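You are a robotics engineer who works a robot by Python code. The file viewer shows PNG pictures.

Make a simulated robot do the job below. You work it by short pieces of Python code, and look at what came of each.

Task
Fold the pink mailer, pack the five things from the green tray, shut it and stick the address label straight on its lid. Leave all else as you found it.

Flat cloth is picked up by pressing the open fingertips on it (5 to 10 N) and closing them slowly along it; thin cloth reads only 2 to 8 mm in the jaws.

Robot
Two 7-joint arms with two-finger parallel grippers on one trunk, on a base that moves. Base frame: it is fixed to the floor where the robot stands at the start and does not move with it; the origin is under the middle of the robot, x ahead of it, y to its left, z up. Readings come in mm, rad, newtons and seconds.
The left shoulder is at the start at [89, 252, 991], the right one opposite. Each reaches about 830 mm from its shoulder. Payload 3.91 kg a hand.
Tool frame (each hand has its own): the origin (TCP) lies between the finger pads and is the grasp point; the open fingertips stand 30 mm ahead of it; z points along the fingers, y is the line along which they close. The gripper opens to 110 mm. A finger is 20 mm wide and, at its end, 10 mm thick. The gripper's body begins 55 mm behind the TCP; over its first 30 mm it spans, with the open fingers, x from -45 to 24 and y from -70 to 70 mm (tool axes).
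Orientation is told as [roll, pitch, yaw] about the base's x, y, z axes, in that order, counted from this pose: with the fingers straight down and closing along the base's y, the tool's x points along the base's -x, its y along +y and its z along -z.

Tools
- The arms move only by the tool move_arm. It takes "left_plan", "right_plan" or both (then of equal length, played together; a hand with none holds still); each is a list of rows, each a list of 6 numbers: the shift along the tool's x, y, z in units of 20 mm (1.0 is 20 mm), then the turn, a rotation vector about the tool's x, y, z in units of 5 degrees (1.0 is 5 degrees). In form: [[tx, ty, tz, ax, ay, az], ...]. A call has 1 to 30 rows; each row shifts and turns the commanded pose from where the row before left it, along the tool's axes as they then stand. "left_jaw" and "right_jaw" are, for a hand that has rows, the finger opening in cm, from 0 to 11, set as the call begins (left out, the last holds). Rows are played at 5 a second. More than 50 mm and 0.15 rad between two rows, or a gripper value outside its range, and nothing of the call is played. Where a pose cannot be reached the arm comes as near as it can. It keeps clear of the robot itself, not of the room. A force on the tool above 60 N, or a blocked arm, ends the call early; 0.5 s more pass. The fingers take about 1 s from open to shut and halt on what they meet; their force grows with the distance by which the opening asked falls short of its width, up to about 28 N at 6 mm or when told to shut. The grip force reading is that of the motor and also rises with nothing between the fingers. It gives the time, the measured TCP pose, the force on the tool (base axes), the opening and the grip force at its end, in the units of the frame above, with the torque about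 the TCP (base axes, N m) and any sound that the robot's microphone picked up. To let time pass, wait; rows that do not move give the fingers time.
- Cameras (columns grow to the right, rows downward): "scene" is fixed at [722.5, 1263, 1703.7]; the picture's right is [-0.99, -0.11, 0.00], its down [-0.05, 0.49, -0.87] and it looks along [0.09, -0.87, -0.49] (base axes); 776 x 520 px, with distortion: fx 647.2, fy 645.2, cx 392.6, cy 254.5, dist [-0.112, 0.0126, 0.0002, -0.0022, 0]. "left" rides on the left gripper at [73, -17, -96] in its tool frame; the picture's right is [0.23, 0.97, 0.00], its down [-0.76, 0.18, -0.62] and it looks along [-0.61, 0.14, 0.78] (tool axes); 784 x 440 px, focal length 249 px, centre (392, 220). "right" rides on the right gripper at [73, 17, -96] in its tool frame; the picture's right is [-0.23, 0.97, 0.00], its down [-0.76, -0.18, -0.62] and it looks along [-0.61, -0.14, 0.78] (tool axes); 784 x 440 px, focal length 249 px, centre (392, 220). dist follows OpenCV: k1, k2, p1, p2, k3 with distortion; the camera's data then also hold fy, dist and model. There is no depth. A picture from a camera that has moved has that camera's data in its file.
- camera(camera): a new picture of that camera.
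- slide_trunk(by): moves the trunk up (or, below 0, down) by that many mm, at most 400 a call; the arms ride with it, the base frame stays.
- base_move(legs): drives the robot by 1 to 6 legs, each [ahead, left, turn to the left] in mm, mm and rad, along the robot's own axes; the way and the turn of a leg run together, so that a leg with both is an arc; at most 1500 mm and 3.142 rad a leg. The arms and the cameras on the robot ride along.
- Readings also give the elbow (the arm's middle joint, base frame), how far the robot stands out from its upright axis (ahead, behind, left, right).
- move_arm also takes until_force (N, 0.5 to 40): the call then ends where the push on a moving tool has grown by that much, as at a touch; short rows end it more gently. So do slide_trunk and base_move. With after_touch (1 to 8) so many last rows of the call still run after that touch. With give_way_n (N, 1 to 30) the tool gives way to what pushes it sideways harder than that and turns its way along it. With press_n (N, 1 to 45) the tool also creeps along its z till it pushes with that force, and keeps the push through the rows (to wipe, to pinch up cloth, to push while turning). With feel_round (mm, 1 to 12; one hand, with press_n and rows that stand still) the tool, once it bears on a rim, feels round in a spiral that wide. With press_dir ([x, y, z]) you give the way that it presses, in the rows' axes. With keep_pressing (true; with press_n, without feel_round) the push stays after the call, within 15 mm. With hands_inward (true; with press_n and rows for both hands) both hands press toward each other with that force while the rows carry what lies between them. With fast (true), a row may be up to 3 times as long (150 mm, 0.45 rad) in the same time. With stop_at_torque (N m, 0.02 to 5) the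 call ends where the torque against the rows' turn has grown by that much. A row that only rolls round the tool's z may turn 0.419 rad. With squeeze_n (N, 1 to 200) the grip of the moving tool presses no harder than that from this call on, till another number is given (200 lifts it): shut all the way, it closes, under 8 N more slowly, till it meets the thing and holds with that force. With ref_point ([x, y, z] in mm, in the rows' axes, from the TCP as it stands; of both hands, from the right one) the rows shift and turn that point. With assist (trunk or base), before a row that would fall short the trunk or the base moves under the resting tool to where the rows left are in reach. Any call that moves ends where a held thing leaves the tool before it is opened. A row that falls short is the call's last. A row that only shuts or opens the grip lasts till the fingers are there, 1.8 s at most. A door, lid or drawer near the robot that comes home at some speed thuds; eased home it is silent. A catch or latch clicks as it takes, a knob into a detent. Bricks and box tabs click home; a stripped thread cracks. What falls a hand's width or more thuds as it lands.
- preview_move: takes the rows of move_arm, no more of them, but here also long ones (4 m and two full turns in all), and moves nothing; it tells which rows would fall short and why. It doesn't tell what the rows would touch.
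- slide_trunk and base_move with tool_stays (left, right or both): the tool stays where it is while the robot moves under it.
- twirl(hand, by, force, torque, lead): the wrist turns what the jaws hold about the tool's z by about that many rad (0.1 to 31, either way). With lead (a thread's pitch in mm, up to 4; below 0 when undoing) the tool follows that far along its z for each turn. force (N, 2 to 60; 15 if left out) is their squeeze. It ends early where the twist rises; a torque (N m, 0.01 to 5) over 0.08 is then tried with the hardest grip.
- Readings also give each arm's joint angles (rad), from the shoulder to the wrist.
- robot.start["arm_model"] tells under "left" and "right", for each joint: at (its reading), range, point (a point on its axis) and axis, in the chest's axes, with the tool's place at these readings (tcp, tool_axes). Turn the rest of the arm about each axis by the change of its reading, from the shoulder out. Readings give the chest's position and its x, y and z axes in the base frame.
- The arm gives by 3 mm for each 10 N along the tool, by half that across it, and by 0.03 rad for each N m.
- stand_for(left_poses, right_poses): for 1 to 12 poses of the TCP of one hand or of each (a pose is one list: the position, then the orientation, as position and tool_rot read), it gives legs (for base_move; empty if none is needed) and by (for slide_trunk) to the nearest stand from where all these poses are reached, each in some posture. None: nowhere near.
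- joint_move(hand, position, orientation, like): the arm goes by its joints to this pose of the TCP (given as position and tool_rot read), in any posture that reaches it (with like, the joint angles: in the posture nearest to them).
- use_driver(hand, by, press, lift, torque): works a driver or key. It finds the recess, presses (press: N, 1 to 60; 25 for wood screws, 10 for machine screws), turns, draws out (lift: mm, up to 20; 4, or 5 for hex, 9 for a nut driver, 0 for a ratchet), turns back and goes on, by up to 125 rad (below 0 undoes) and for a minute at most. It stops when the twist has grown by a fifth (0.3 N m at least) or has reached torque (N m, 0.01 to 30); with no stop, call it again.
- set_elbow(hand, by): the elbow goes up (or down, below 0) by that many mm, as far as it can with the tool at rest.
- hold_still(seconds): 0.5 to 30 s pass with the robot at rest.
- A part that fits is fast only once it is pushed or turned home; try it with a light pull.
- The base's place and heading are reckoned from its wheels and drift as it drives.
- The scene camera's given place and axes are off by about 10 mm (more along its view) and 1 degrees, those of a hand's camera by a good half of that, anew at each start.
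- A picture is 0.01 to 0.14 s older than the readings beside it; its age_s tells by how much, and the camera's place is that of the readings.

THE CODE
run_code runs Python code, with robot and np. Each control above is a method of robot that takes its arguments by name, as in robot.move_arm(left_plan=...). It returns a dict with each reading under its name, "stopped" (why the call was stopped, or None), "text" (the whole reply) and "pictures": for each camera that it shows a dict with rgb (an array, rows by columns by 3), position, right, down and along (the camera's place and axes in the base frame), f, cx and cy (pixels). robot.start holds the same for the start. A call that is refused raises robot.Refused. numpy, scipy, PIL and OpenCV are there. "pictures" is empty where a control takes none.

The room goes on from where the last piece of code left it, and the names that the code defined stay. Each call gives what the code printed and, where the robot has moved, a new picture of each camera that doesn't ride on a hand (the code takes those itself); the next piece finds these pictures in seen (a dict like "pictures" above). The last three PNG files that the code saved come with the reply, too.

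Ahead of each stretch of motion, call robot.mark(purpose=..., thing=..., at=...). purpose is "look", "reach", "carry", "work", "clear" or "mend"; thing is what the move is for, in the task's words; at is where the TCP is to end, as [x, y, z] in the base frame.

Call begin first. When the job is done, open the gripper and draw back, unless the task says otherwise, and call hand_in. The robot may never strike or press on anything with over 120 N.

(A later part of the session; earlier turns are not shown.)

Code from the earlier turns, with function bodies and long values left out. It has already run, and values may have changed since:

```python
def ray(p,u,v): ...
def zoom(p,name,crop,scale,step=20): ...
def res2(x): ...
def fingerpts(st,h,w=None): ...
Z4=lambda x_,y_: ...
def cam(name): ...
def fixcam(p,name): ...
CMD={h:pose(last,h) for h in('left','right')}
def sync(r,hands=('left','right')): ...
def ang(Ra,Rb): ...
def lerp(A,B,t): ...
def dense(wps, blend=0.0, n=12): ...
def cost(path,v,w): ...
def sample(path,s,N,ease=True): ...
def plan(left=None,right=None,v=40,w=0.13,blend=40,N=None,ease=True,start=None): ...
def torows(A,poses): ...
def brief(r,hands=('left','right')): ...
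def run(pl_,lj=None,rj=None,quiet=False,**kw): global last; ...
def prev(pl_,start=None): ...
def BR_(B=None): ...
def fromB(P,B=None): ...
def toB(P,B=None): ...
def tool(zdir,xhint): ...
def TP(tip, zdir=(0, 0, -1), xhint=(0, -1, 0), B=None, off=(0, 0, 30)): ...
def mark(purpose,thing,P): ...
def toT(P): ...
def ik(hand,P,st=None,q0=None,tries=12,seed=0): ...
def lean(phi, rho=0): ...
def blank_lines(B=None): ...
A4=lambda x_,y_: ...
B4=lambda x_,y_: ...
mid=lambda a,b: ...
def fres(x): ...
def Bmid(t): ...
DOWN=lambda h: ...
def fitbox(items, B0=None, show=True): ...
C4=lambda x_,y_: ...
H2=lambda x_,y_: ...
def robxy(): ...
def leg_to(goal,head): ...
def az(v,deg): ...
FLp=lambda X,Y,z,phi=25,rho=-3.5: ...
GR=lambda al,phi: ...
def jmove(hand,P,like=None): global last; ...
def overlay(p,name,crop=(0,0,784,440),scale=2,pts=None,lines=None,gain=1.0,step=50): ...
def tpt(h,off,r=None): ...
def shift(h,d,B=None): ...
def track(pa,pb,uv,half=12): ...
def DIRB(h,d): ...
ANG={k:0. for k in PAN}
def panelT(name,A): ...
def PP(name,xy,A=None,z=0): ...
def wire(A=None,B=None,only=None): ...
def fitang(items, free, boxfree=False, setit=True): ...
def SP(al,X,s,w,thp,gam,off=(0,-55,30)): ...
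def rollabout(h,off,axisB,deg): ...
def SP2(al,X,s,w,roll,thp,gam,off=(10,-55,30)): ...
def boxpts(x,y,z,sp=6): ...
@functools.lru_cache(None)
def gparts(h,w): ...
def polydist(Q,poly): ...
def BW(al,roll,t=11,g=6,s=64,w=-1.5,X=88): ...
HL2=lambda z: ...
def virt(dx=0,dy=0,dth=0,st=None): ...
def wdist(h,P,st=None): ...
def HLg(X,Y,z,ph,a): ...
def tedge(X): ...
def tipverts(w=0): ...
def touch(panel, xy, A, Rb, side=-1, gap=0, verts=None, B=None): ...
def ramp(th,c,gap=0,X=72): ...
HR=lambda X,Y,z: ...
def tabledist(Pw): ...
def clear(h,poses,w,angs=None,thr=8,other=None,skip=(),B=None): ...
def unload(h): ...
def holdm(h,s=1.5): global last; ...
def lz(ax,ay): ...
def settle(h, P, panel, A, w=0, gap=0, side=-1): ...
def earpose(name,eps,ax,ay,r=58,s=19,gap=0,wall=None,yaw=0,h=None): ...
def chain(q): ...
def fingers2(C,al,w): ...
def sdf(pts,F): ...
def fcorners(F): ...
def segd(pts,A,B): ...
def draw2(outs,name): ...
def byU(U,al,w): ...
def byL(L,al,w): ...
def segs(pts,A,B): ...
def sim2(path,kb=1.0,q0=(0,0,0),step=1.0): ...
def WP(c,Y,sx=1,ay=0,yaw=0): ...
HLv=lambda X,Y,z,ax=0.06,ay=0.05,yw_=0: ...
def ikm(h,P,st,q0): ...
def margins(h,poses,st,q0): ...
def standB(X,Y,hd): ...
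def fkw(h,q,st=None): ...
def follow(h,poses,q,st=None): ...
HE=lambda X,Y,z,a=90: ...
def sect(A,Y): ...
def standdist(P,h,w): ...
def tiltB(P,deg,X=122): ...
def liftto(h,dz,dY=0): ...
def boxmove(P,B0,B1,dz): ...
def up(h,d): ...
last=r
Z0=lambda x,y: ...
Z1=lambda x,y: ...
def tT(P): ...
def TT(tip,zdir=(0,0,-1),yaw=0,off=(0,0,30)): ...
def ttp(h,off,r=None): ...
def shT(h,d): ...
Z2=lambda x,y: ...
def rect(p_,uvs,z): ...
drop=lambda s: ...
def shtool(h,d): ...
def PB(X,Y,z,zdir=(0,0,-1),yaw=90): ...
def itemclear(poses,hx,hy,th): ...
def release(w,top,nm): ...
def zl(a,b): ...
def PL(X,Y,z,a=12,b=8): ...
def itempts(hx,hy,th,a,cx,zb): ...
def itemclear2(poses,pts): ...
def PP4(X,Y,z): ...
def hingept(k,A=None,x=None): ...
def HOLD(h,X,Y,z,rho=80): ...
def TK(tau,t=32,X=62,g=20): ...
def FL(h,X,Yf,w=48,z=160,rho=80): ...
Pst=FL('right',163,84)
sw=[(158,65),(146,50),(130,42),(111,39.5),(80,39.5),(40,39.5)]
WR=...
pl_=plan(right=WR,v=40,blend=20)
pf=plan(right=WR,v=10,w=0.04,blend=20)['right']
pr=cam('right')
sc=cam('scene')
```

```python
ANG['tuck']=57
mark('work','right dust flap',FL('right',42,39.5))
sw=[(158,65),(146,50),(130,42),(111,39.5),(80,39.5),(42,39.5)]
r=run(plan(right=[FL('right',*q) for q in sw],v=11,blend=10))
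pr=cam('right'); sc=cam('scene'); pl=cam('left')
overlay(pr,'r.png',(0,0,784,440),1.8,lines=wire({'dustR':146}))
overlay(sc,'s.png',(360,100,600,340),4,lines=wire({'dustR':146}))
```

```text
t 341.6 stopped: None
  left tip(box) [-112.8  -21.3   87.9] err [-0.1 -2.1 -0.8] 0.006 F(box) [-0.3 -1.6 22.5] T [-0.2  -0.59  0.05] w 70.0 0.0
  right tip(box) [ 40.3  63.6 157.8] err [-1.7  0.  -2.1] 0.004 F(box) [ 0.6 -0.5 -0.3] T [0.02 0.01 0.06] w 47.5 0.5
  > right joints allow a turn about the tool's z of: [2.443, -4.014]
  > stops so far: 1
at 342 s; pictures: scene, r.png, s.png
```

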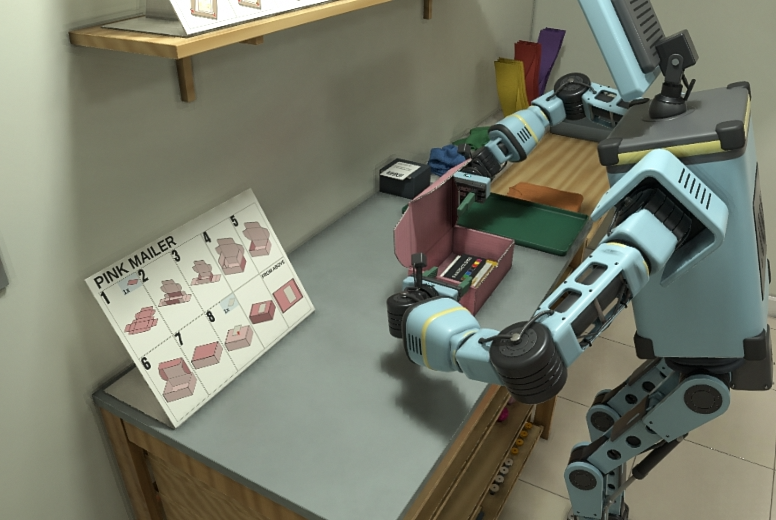

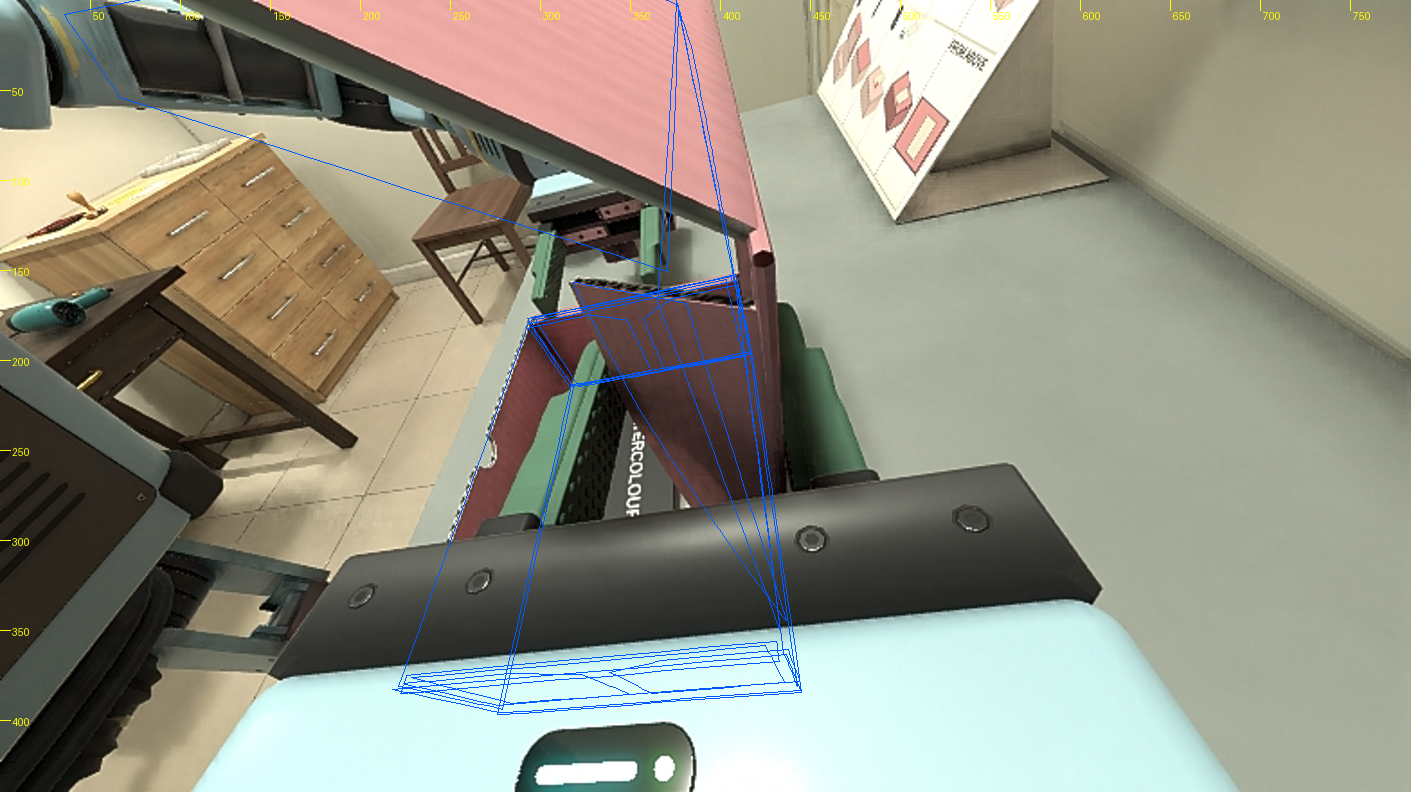

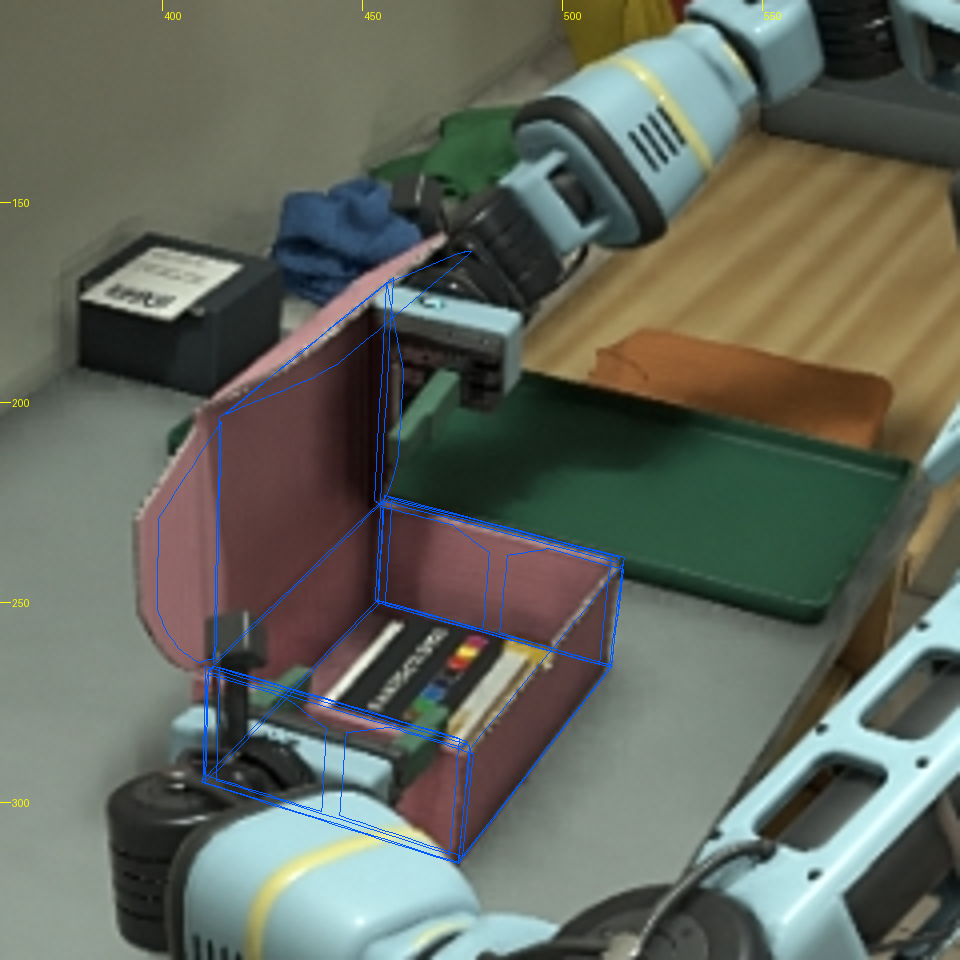

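```python
Pp=FL('right',42,67.5,w=15); mark('work','right dust flap',Pp)
r=run({'right':plan(right=[Pp],v=4,ease=False)['right']+[Pp]*12},rj=15)
pr_p=cam('right'); zoom(pr_p,'z1.png',(300,100,500,290),5)
```

```text
t 344.7 stopped: None
  left tip(box) [-112.9  -21.3   87.9] err [-0.1 -2.  -0.8] 0.006 F(box) [ 0.4 -2.2 22.6] T [-0.21 -0.65 -0.01] w 70.0 0.0
  right tip(box) [ 39.9  76.7 158.9] err [-2.1  1.6 -1.1] 0.004 F(box) [-0.8  0.2  1.1] T [-0.03  0.03  0.04] w 15.1 0.2
  > left_mean force: [-1.76, 0.63, 22.56]
  > right_mean force: [-0.09, 0.92, 0.61]
  > right joints allow a turn about the tool's z of: [2.269, -4.014]
  > stops so far: 1
at 345 s; pictures: scene, z1.png
```

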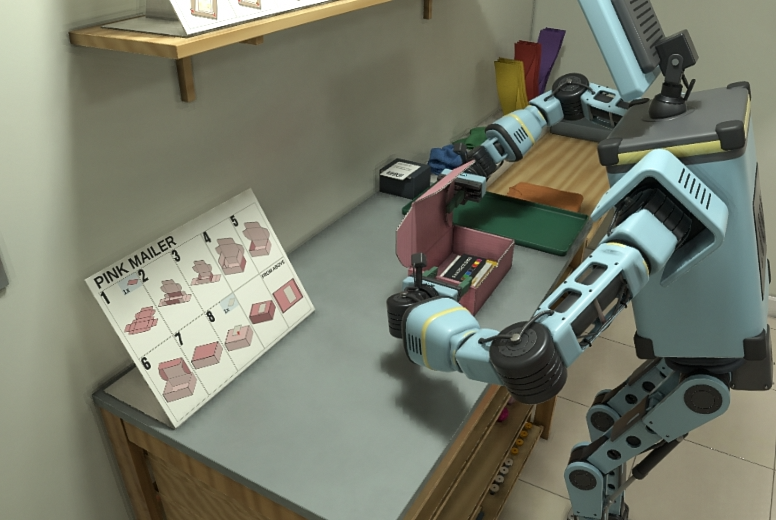

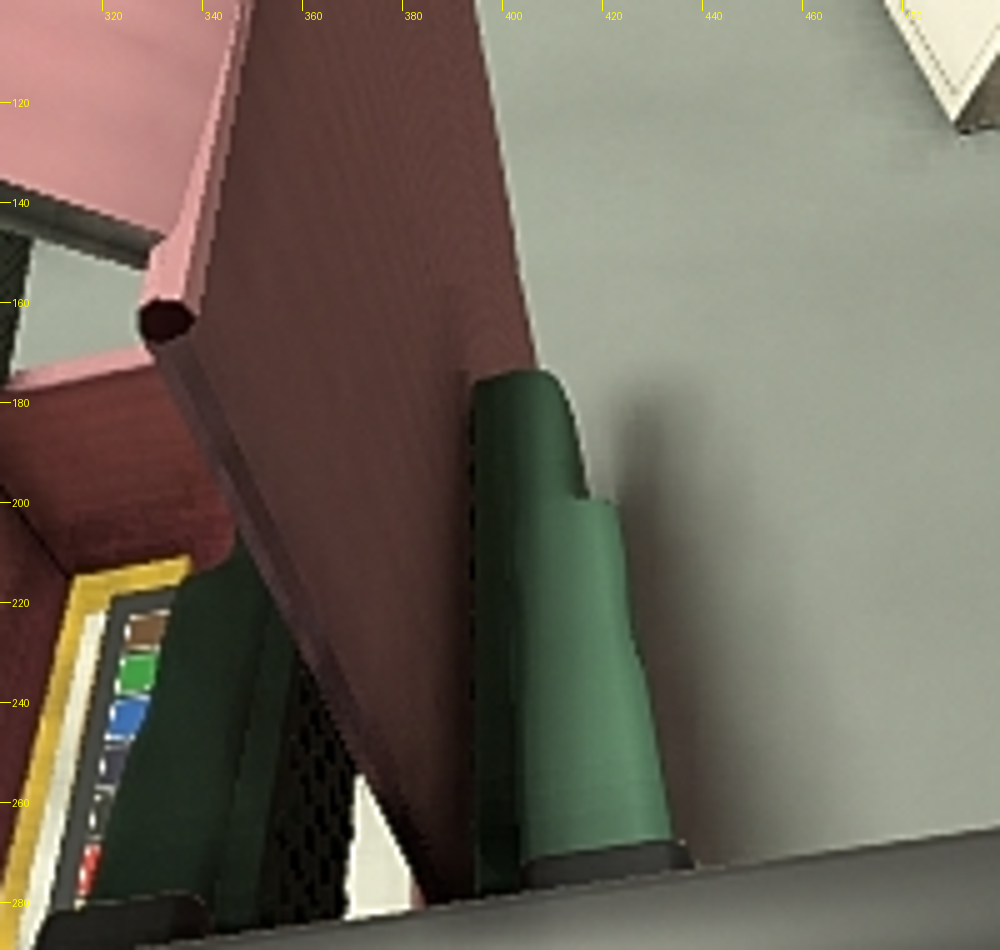

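```python
Pw=FL('right',130,39.5); mark('clear','right dust flap',Pw)
r=run(plan(right=[FL('right',48,39.5),Pw],v=14,blend=6),rj=48)
pr=cam('right'); sc=cam('scene'); pl=cam('left')
overlay(pr,'r.png',(150,0,550,320),3.5,lines=wire({'dustR':90},only=['dustR','lid','stripR','inR','tuck']))
overlay(pl,'l.png',(150,0,550,320),3,lines=wire({'dustR':90},only=['dustR','lid','stripR','inR']))
overlay(sc,'s.png',(380,130,540,330),5,lines=wire({'dustR':90},only=['dustR','lid']))
```

```text
t 346.8 stopped: None
  left tip(box) [-112.8  -21.2   87.9] err [-0.  -2.  -0.8] 0.006 F(box) [ 1.9 -3.2 23.3] T [-0.21 -0.64  0.07] w 70.0 0.1
  right tip(box) [128.4  65.1 157.1] err [-1.6  1.5 -2.9] 0.004 F(box) [-0.3  0.4  0. ] T [ 0.02 -0.01  0.02] w 48.1 0.0
  > right joints allow a turn about the tool's z of: [2.269, -4.014]
  > stops so far: 1
at 347 s; pictures: scene, r.png, l.png, s.png
```

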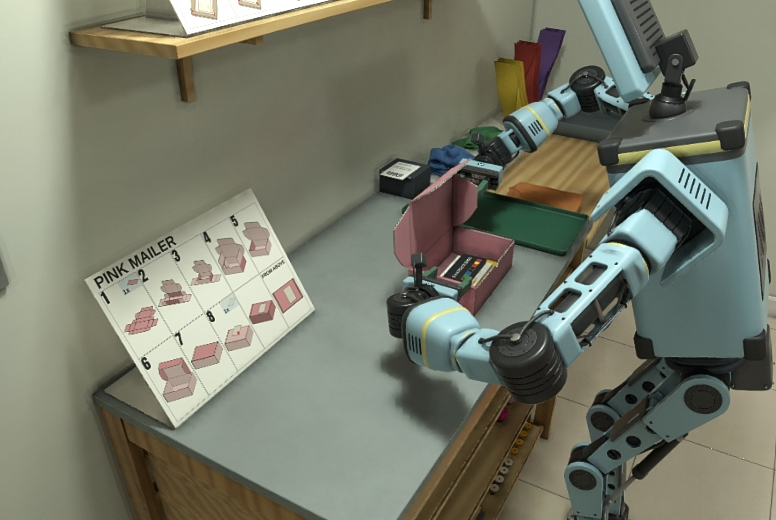

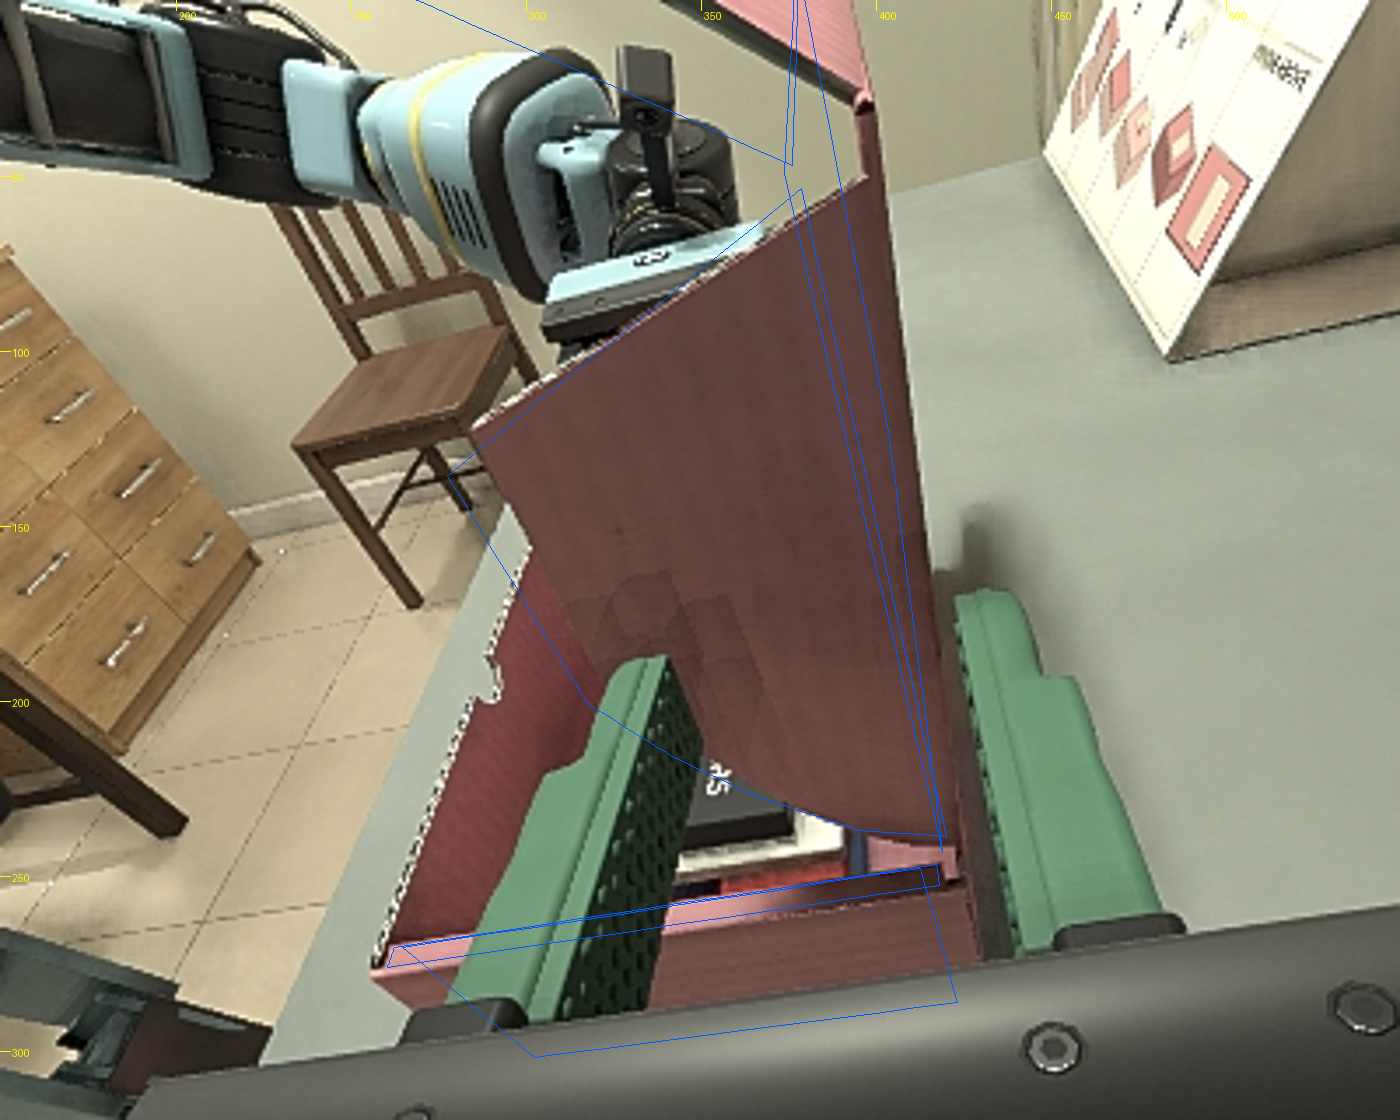

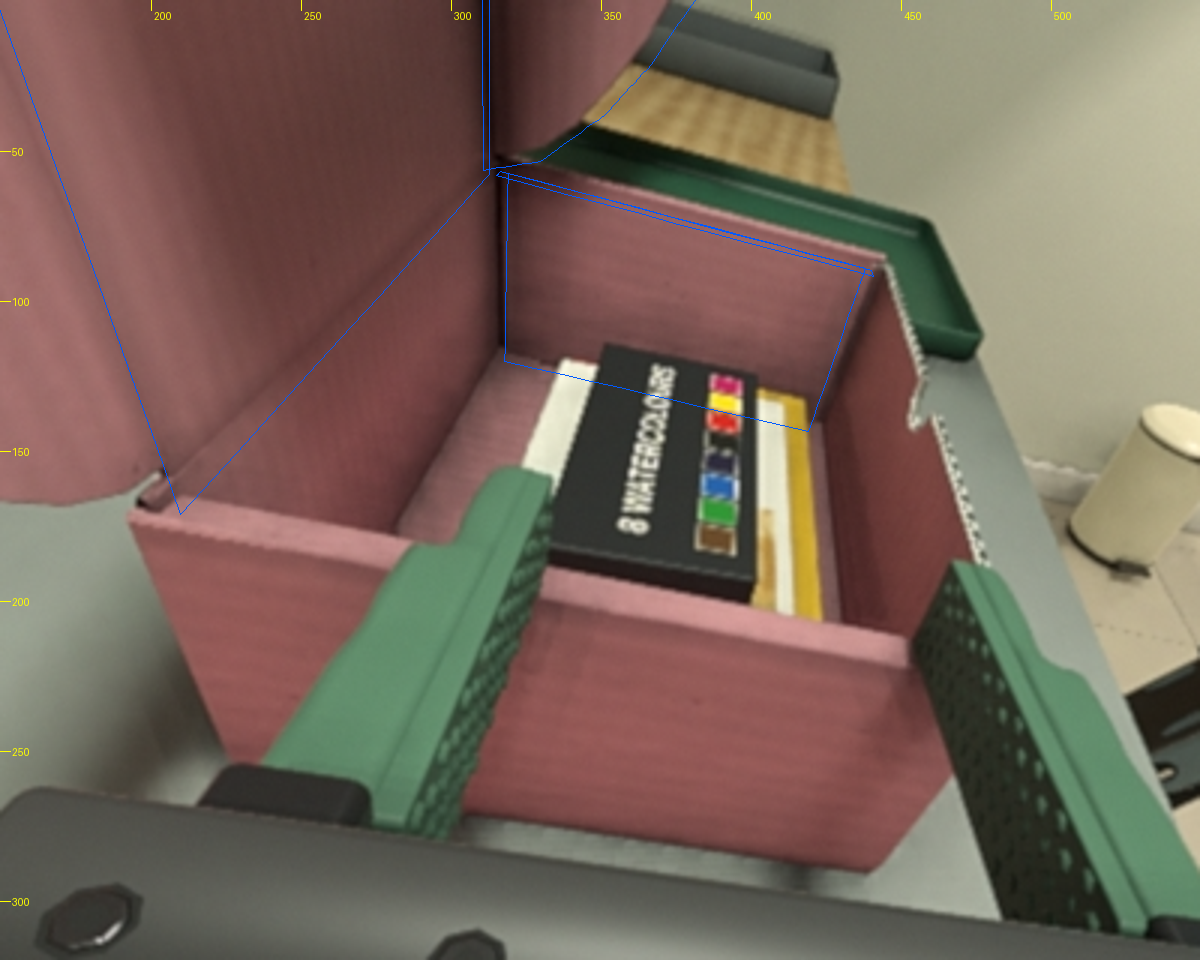

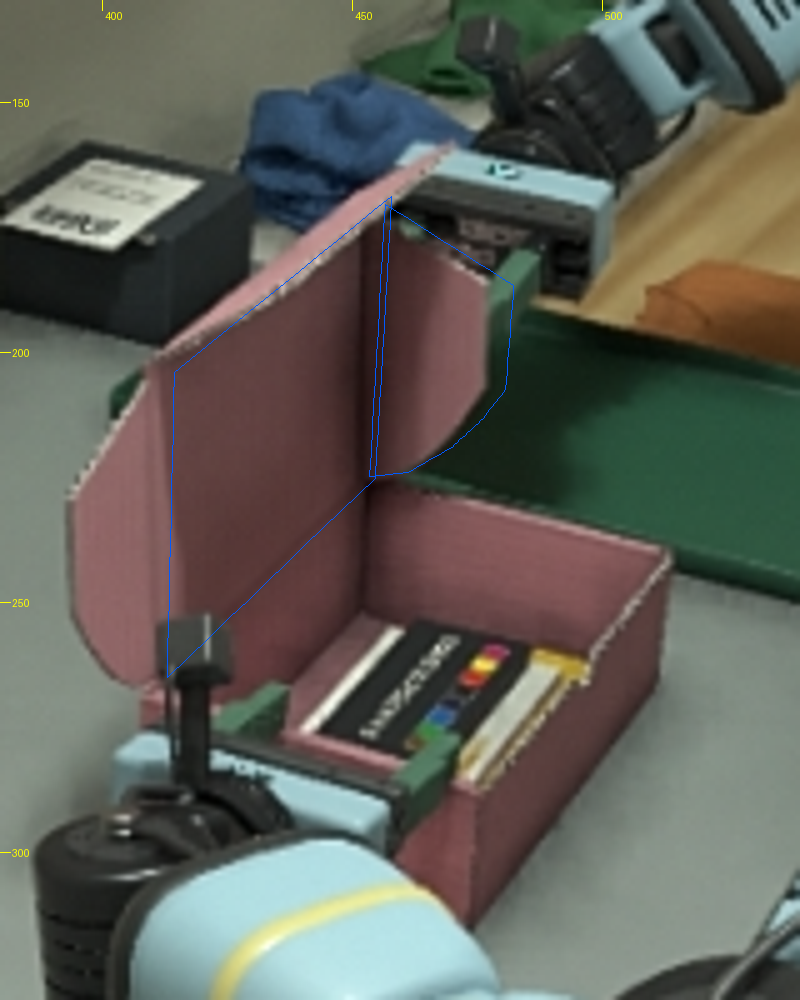

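```python
pr_f1=pr; sc_f1=sc; pl_f1=pl
zoom(pr,'z1.png',(270,15,440,150),7,step=10)
zoom(pr,'z2.png',(290,150,440,275),8,step=10)
```

```text
at 347 s; pictures: z1.png, z2.png
```

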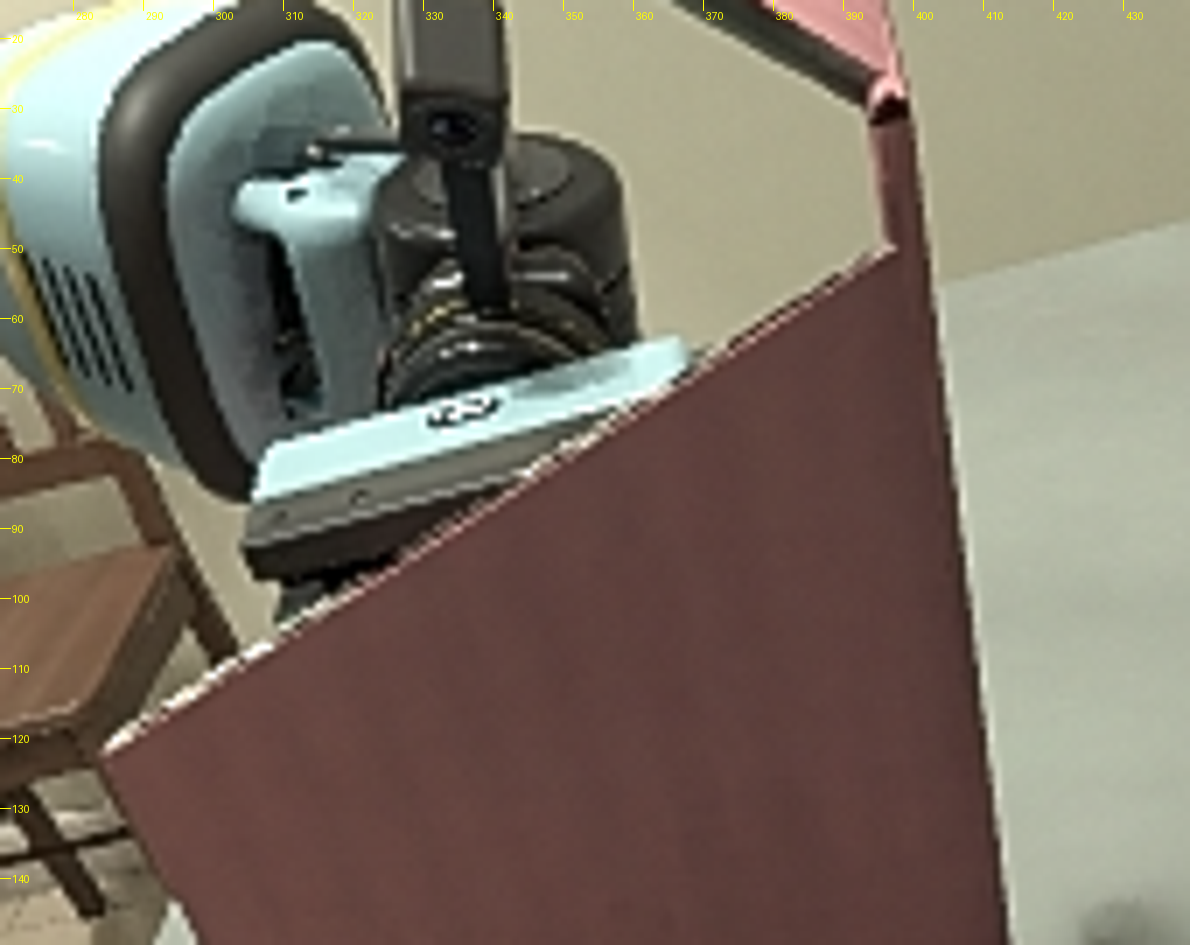

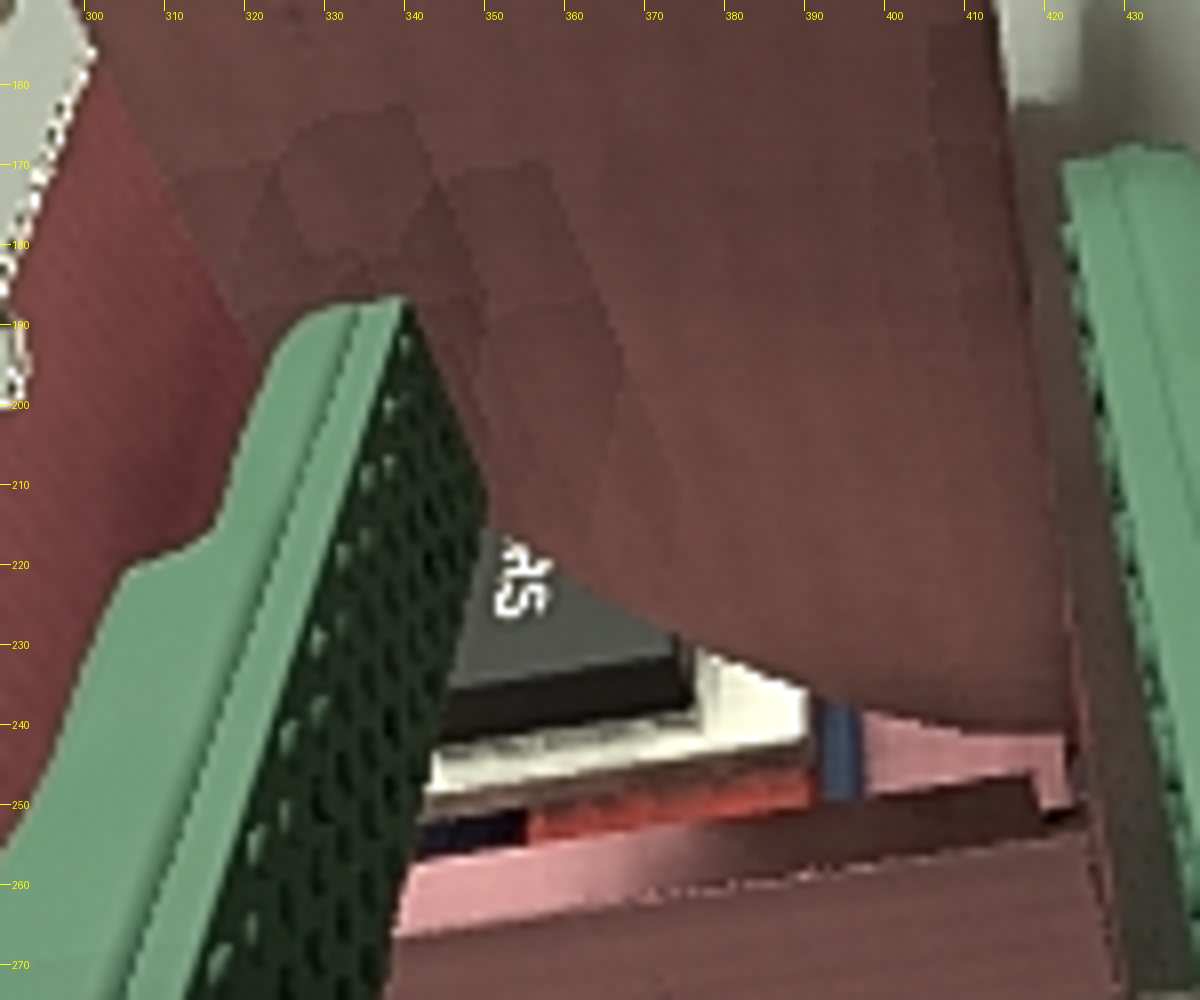

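```python
zoom(pl_f1,'z1.png',(295,0,395,70),12,step=10)
```

```text
at 347 s; pictures: z1.png
```

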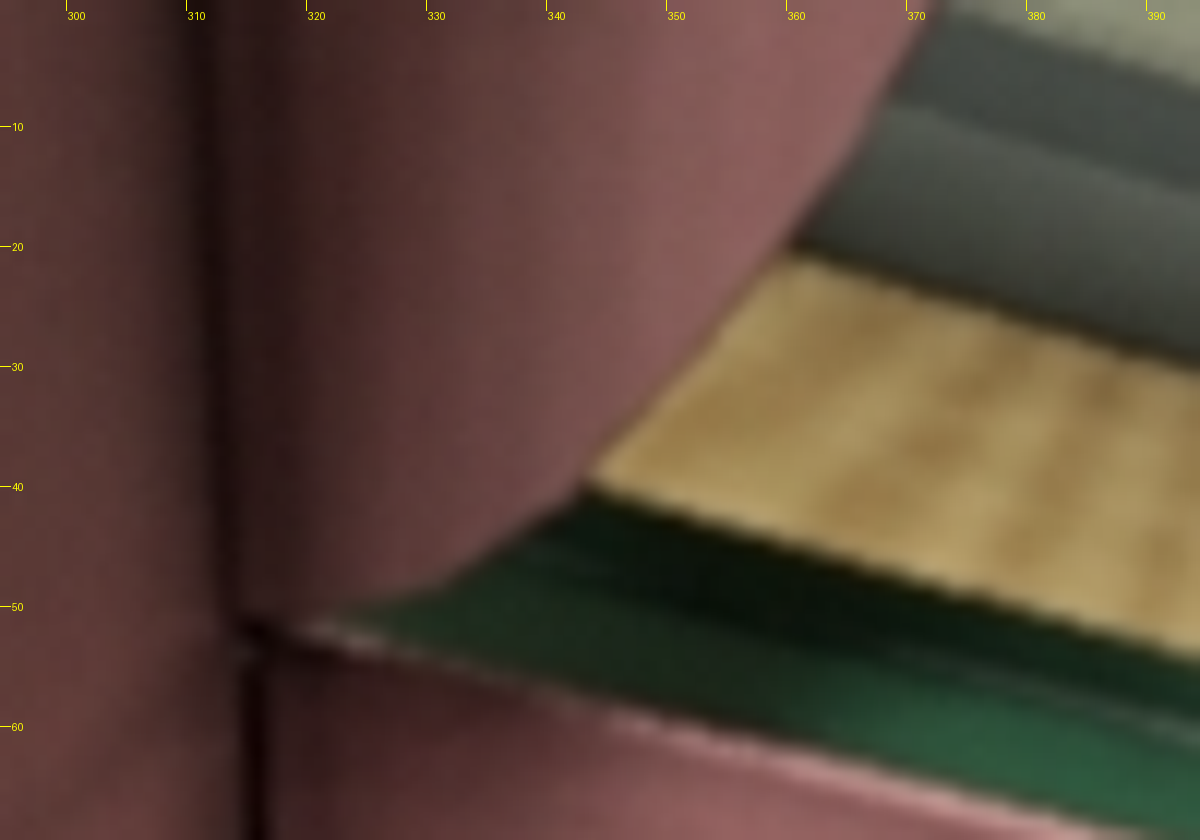

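```python
eR=[(422,241),(410,240.8),(400,239),(390,236),(380,232),(370,227.5),(360,222),(352,216.5),(320,188),(301,155),(284.3,122.5)]
eL=[(314,51),(322,50.3),(330,48.5),(336,45),(343,39.5),(350,32),(360,20),(366,11),(372.5,0)]
def onflap(p,uv,al,s=1,off=0):
    a=np.radians(al); d=np.array([s*np.cos(a),-np.sin(a),0]); n=np.array([s*np.sin(a),np.cos(a),0]); c=np.array([s*109,81.5,0])+off*n
    o,v=ray(p,*uv); o=toB(o); v=BR_().T@v; q=o+v*((c-o)@n)/(v@n); return np.array([(q-c)@d,q[2]])
for al in (80,85,90,95):
    A=np.array([onflap(pr_f1,q,al,off=1.5) for q in eR]); B=np.array([onflap(pl_f1,q,al,off=-1.5) for q in eL])
    print(al,A[0].round(1),B[0].round(1),A[-3:].round(1).tolist()); A=A-A[0]; B=B-B[0]
    print('   ',(np.interp(A[1:8,0],B[:,0],B[:,1])-A[1:8,1]).round(1), A[1:8,0].round(0))
```

```text
80 [-0.3 77.6] [ 4.4 83.9] [[56.9, 165.3], [56.9, 190.8], [56.0, 210.4]]
    [ -2.4  -5.5  -7.6  -9.8 -11.1 -13.1 -16.1] [10. 18. 26. 32. 38. 43. 47.]
85 [-0.5 77.7] [ 4.6 84. ] [[58.6, 161.6], [58.6, 188.1], [57.6, 208.5]]
    [-1.  -3.  -4.1 -5.3 -5.7 -7.  -9.1] [10. 18. 26. 33. 39. 44. 48.]
90 [-0.6 77.8] [ 4.8 84.1] [[60.9, 157.7], [60.9, 185.3], [59.8, 206.5]]
    [ 0.4 -0.5 -0.6 -0.6 -0.  -0.6 -1.7] [10. 19. 26. 33. 40. 46. 50.]
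95 [-0.7 77.8] [ 5.  84.3] [[63.9, 153.4], [63.9, 182.1], [62.7, 204.3]]
    [1.9 2.2 3.2 4.2 6.  6.5 6.3] [11. 19. 27. 34. 41. 48. 52.]
at 347 s; pictures: none, as the robot has not moved
```

```python
ANG.update(dustR=90,lid=-4)
sync(last,['left'])
HR=HOLD('right',120,-20,89)
WR=[FL('right',140,0,z=135),HR]
PstL=FL('left',163,106,w=52)
WL=[shift('left',(-8,0,22)),FL('left',200,0,w=52,z=145),FL('left',200,108,w=52),PstL]
pl_=plan(left=WL,right=WR,v=36,blend=20); prev(pl_)
pf=plan(left=WL,right=WR,v=8,w=0.04,blend=20)
clear('right',pf['right'],70,thr=10); clear('left',pf['left'],60,thr=10)
swL=[(162,85),(158,65),(146,50),(130,44),(111,43),(80,43),(42,43)]
print(np.round(follow('left',pl_['left']+[FL('left',*q,w=52) for q in swL],np.array(last['left_joint angles']))[::3],2))
prev({'left':pl_['left']+[FL('left',*q,w=52) for q in swL]})
```

```text
9 rows: every row is in reach
   right clear | n 33
   left f+tip/outL 5.2 [0-0]; f+tip/stripL 3.2 [0-0]; f+tip/inL 4.7 [0-0]; f-tip/outL 5.3 [0-0]; f-tip/stripL 3.3 [0-0]; f-tip/inL 4.8 [0-0]; f+tip/dustL 3.2 [29-32]; f+/dustL 3.5 [31-32] | n 33
[[ 0.95  1.14 -0.94  1.73 -0.44  1.04 -1.74]
 [ 1.09  1.15 -0.91  1.49 -0.44  1.29 -1.66]
 [ 1.36  0.87 -0.96  1.01 -0.56  1.52 -1.62]
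 [ 1.33  0.88 -0.96  1.15 -0.56  1.39 -1.57]
 [ 1.24  0.98 -0.95  1.44 -0.54  1.22 -1.53]
 [ 1.26  0.87 -1.01  1.56 -0.62  1.01 -1.43]]
16 rows: every row is in reach
at 347 s; pictures: scene
```

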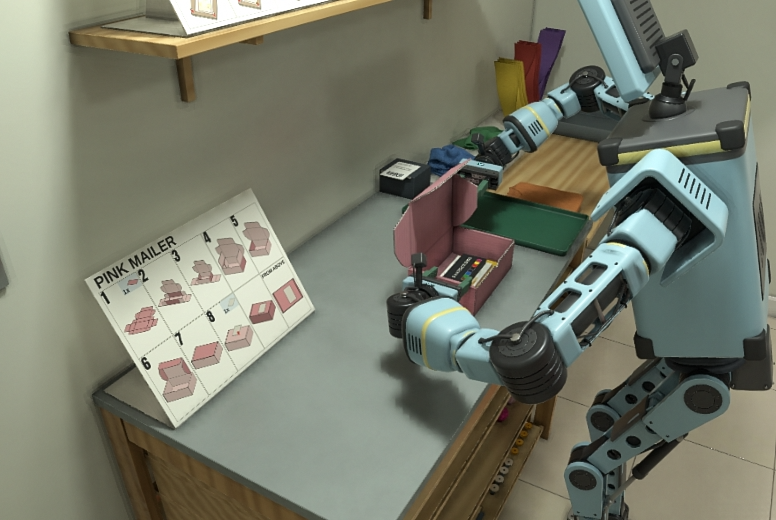

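```python
PstL=FL('left',163,112,w=52)
WL=[shift('left',(-8,0,26)),FL('left',202,0,w=52,z=145),FL('left',202,114,w=52),PstL]
pl_=plan(left=WL,right=WR,v=32,blend=20)
print(min(standdist(P,'left',52) for P in pl_['left']))
mark('reach','left dust flap',PstL)
r=run(pl_,lj=52,rj=70)
pr=cam('right'); sc=cam('scene'); pl=cam('left')
overlay(pr,'r.png',(0,0,784,440),1.6,lines=wire())
overlay(pl,'l.png',(0,0,784,440),1.6,lines=wire())
print(tpt('right',(-10,0,30)))
```

```text
26.0
t 349.9 stopped: None
  left tip(box) [-164.4  137.5  149.1] err [ -1.3  -0.6 -10.1] 0.028 F(box) [-0.4 -0.2 -0.8] T [-0.03 -0.01 -0.02] w 52.1 0.0
  right tip(box) [117.  -18.8  98.1] err [-1.2  1.1 -0.7] 0.006 F(box) [-1.6  0.8 -0.6] T [0.01 0.02 0.01] w 70.0 0.1
  > left joints allow a turn about the tool's z of: [1.571, -4.887]
  > right joints allow a turn about the tool's z of: [2.618, -3.84]
  > stops so far: 1
[118.7849 -18.8729  88.2811]
at 350 s; pictures: scene, r.png, l.png
```

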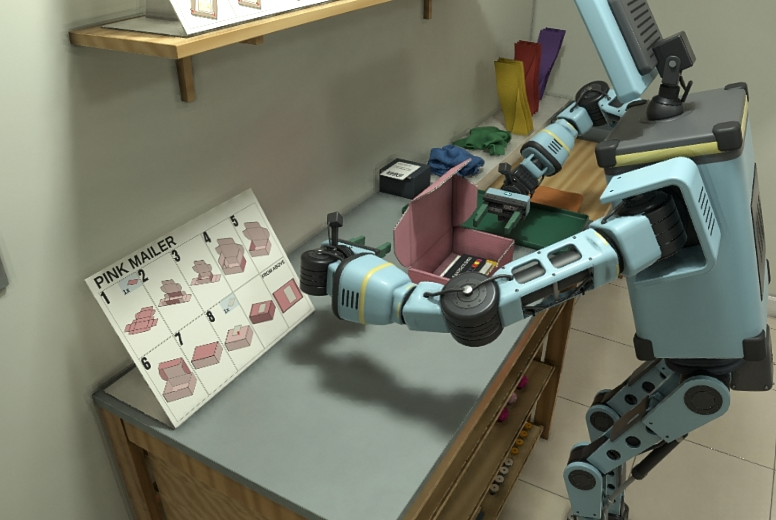

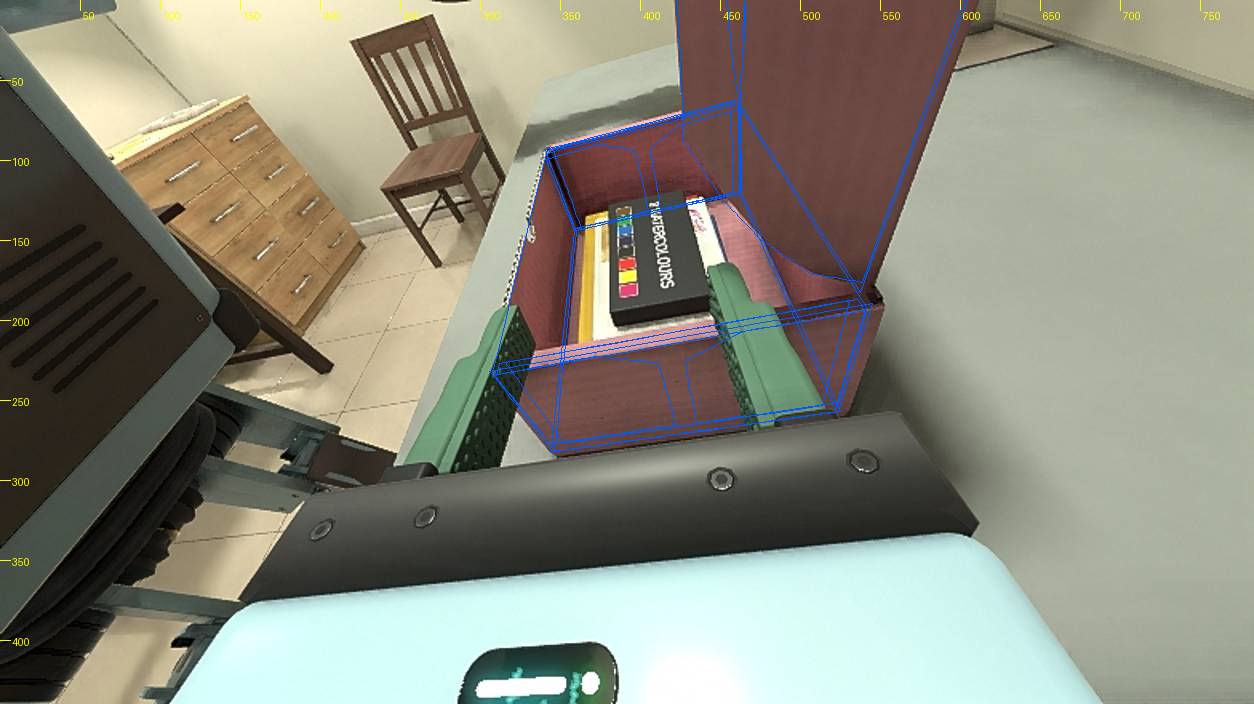

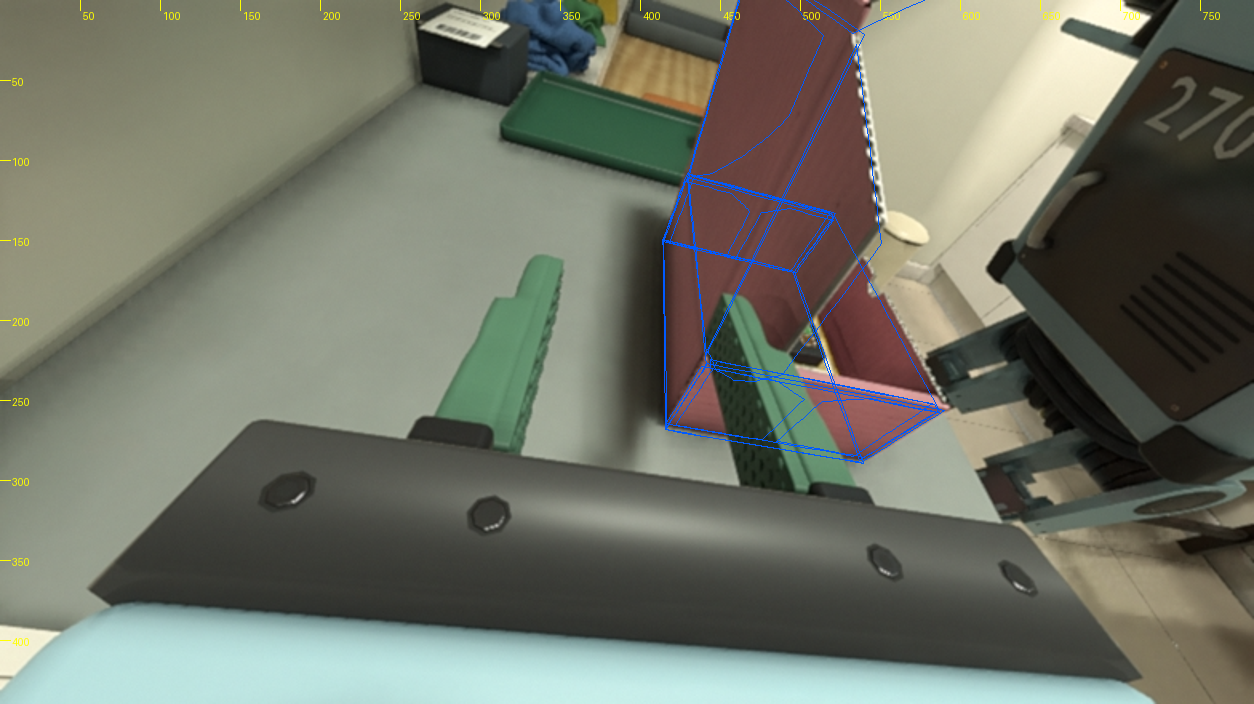

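```python
sync(last,['left'])
P=HOLD('right',120,-20,74); mark('work','pink mailer (hold it down)',HOLD('right',120,-20,79))
r=run(plan(right=[P],v=5,ease=False),until_force=4,quiet=True); print(r['stopped'],tpt('right',(-10,0,30)))
r=run({'right':[CMD['right']]*4},press_n=22,press_dir=DOWN('right'),keep_pressing=True)
print(tpt('right',(-10,0,30)),tpt('right',(10,0,30)))
if r['right_contact_force'][2]>12:
    sync(r,['left'])
    mark('work','left dust flap',FL('left',42,43,w=52))
    swL=[(162,88),(158,66),(146,51),(130,45),(111,43),(80,43),(41,43)]
    r=run(plan(left=[FL('left',*q,w=52) for q in swL],v=11,blend=10))
pr=cam('right'); sc=cam('scene'); pl=cam('left')
overlay(pl,'l.png',(0,0,784,440),1.8,lines=wire({'dustL':140}))
overlay(pr,'r.png',(0,0,784,440),1.6,lines=wire({'dustL':140}))
```

```text
stopped in row 3 (right hand): the force on the tool changed by as much as was asked; the commanded pose now lies on the row's line, as far along as the tool got [118.372  -17.2391  80.0804]
t 352.1 stopped: None
  left tip(box) [-164.6  137.2  148.6] err [-0.1 -0.3 -0.4] 0.002 F(box) [-0.  -0.7  0.3] T [-0.01 -0.01  0.02] w 52.1 0.0
  right tip(box) [116.7 -19.4  87.9] err [0. 0. 0.] 0.0 F(box) [ 3.1  0.1 21.5] T [-0.16  0.54 -0.04] w 70.0 0.2
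  > left_mean force: [-0.02, 0.17, 0.25]
  > right_mean force: [-0.91, -1.92, 14.93]
  > right joints allow a turn about the tool's z of: [2.618, -3.84]
  > stops so far: 1
[118.2487 -19.3763  78.0075] [115.245  -19.4461  97.7806]
t 356.7 stopped: None
  left tip(box) [-41.3  70.1 161.8] err [-0.3  1.1  1.8] 0.002 F(box) [ 0.3 -1.8  1.8] T [-0.05 -0.    0.  ] w 52.5 1.2
  right tip(box) [116.6 -19.3  88. ] err [-0.1  0.1  0. ] 0.003 F(box) [ 2.6  0.3 22.2] T [-0.21  0.54  0.02] w 70.0 0.2
  > left joints allow a turn about the tool's z of: [1.745, -5.236]
  > stops so far: 1
at 357 s; pictures: scene, l.png, r.png
```

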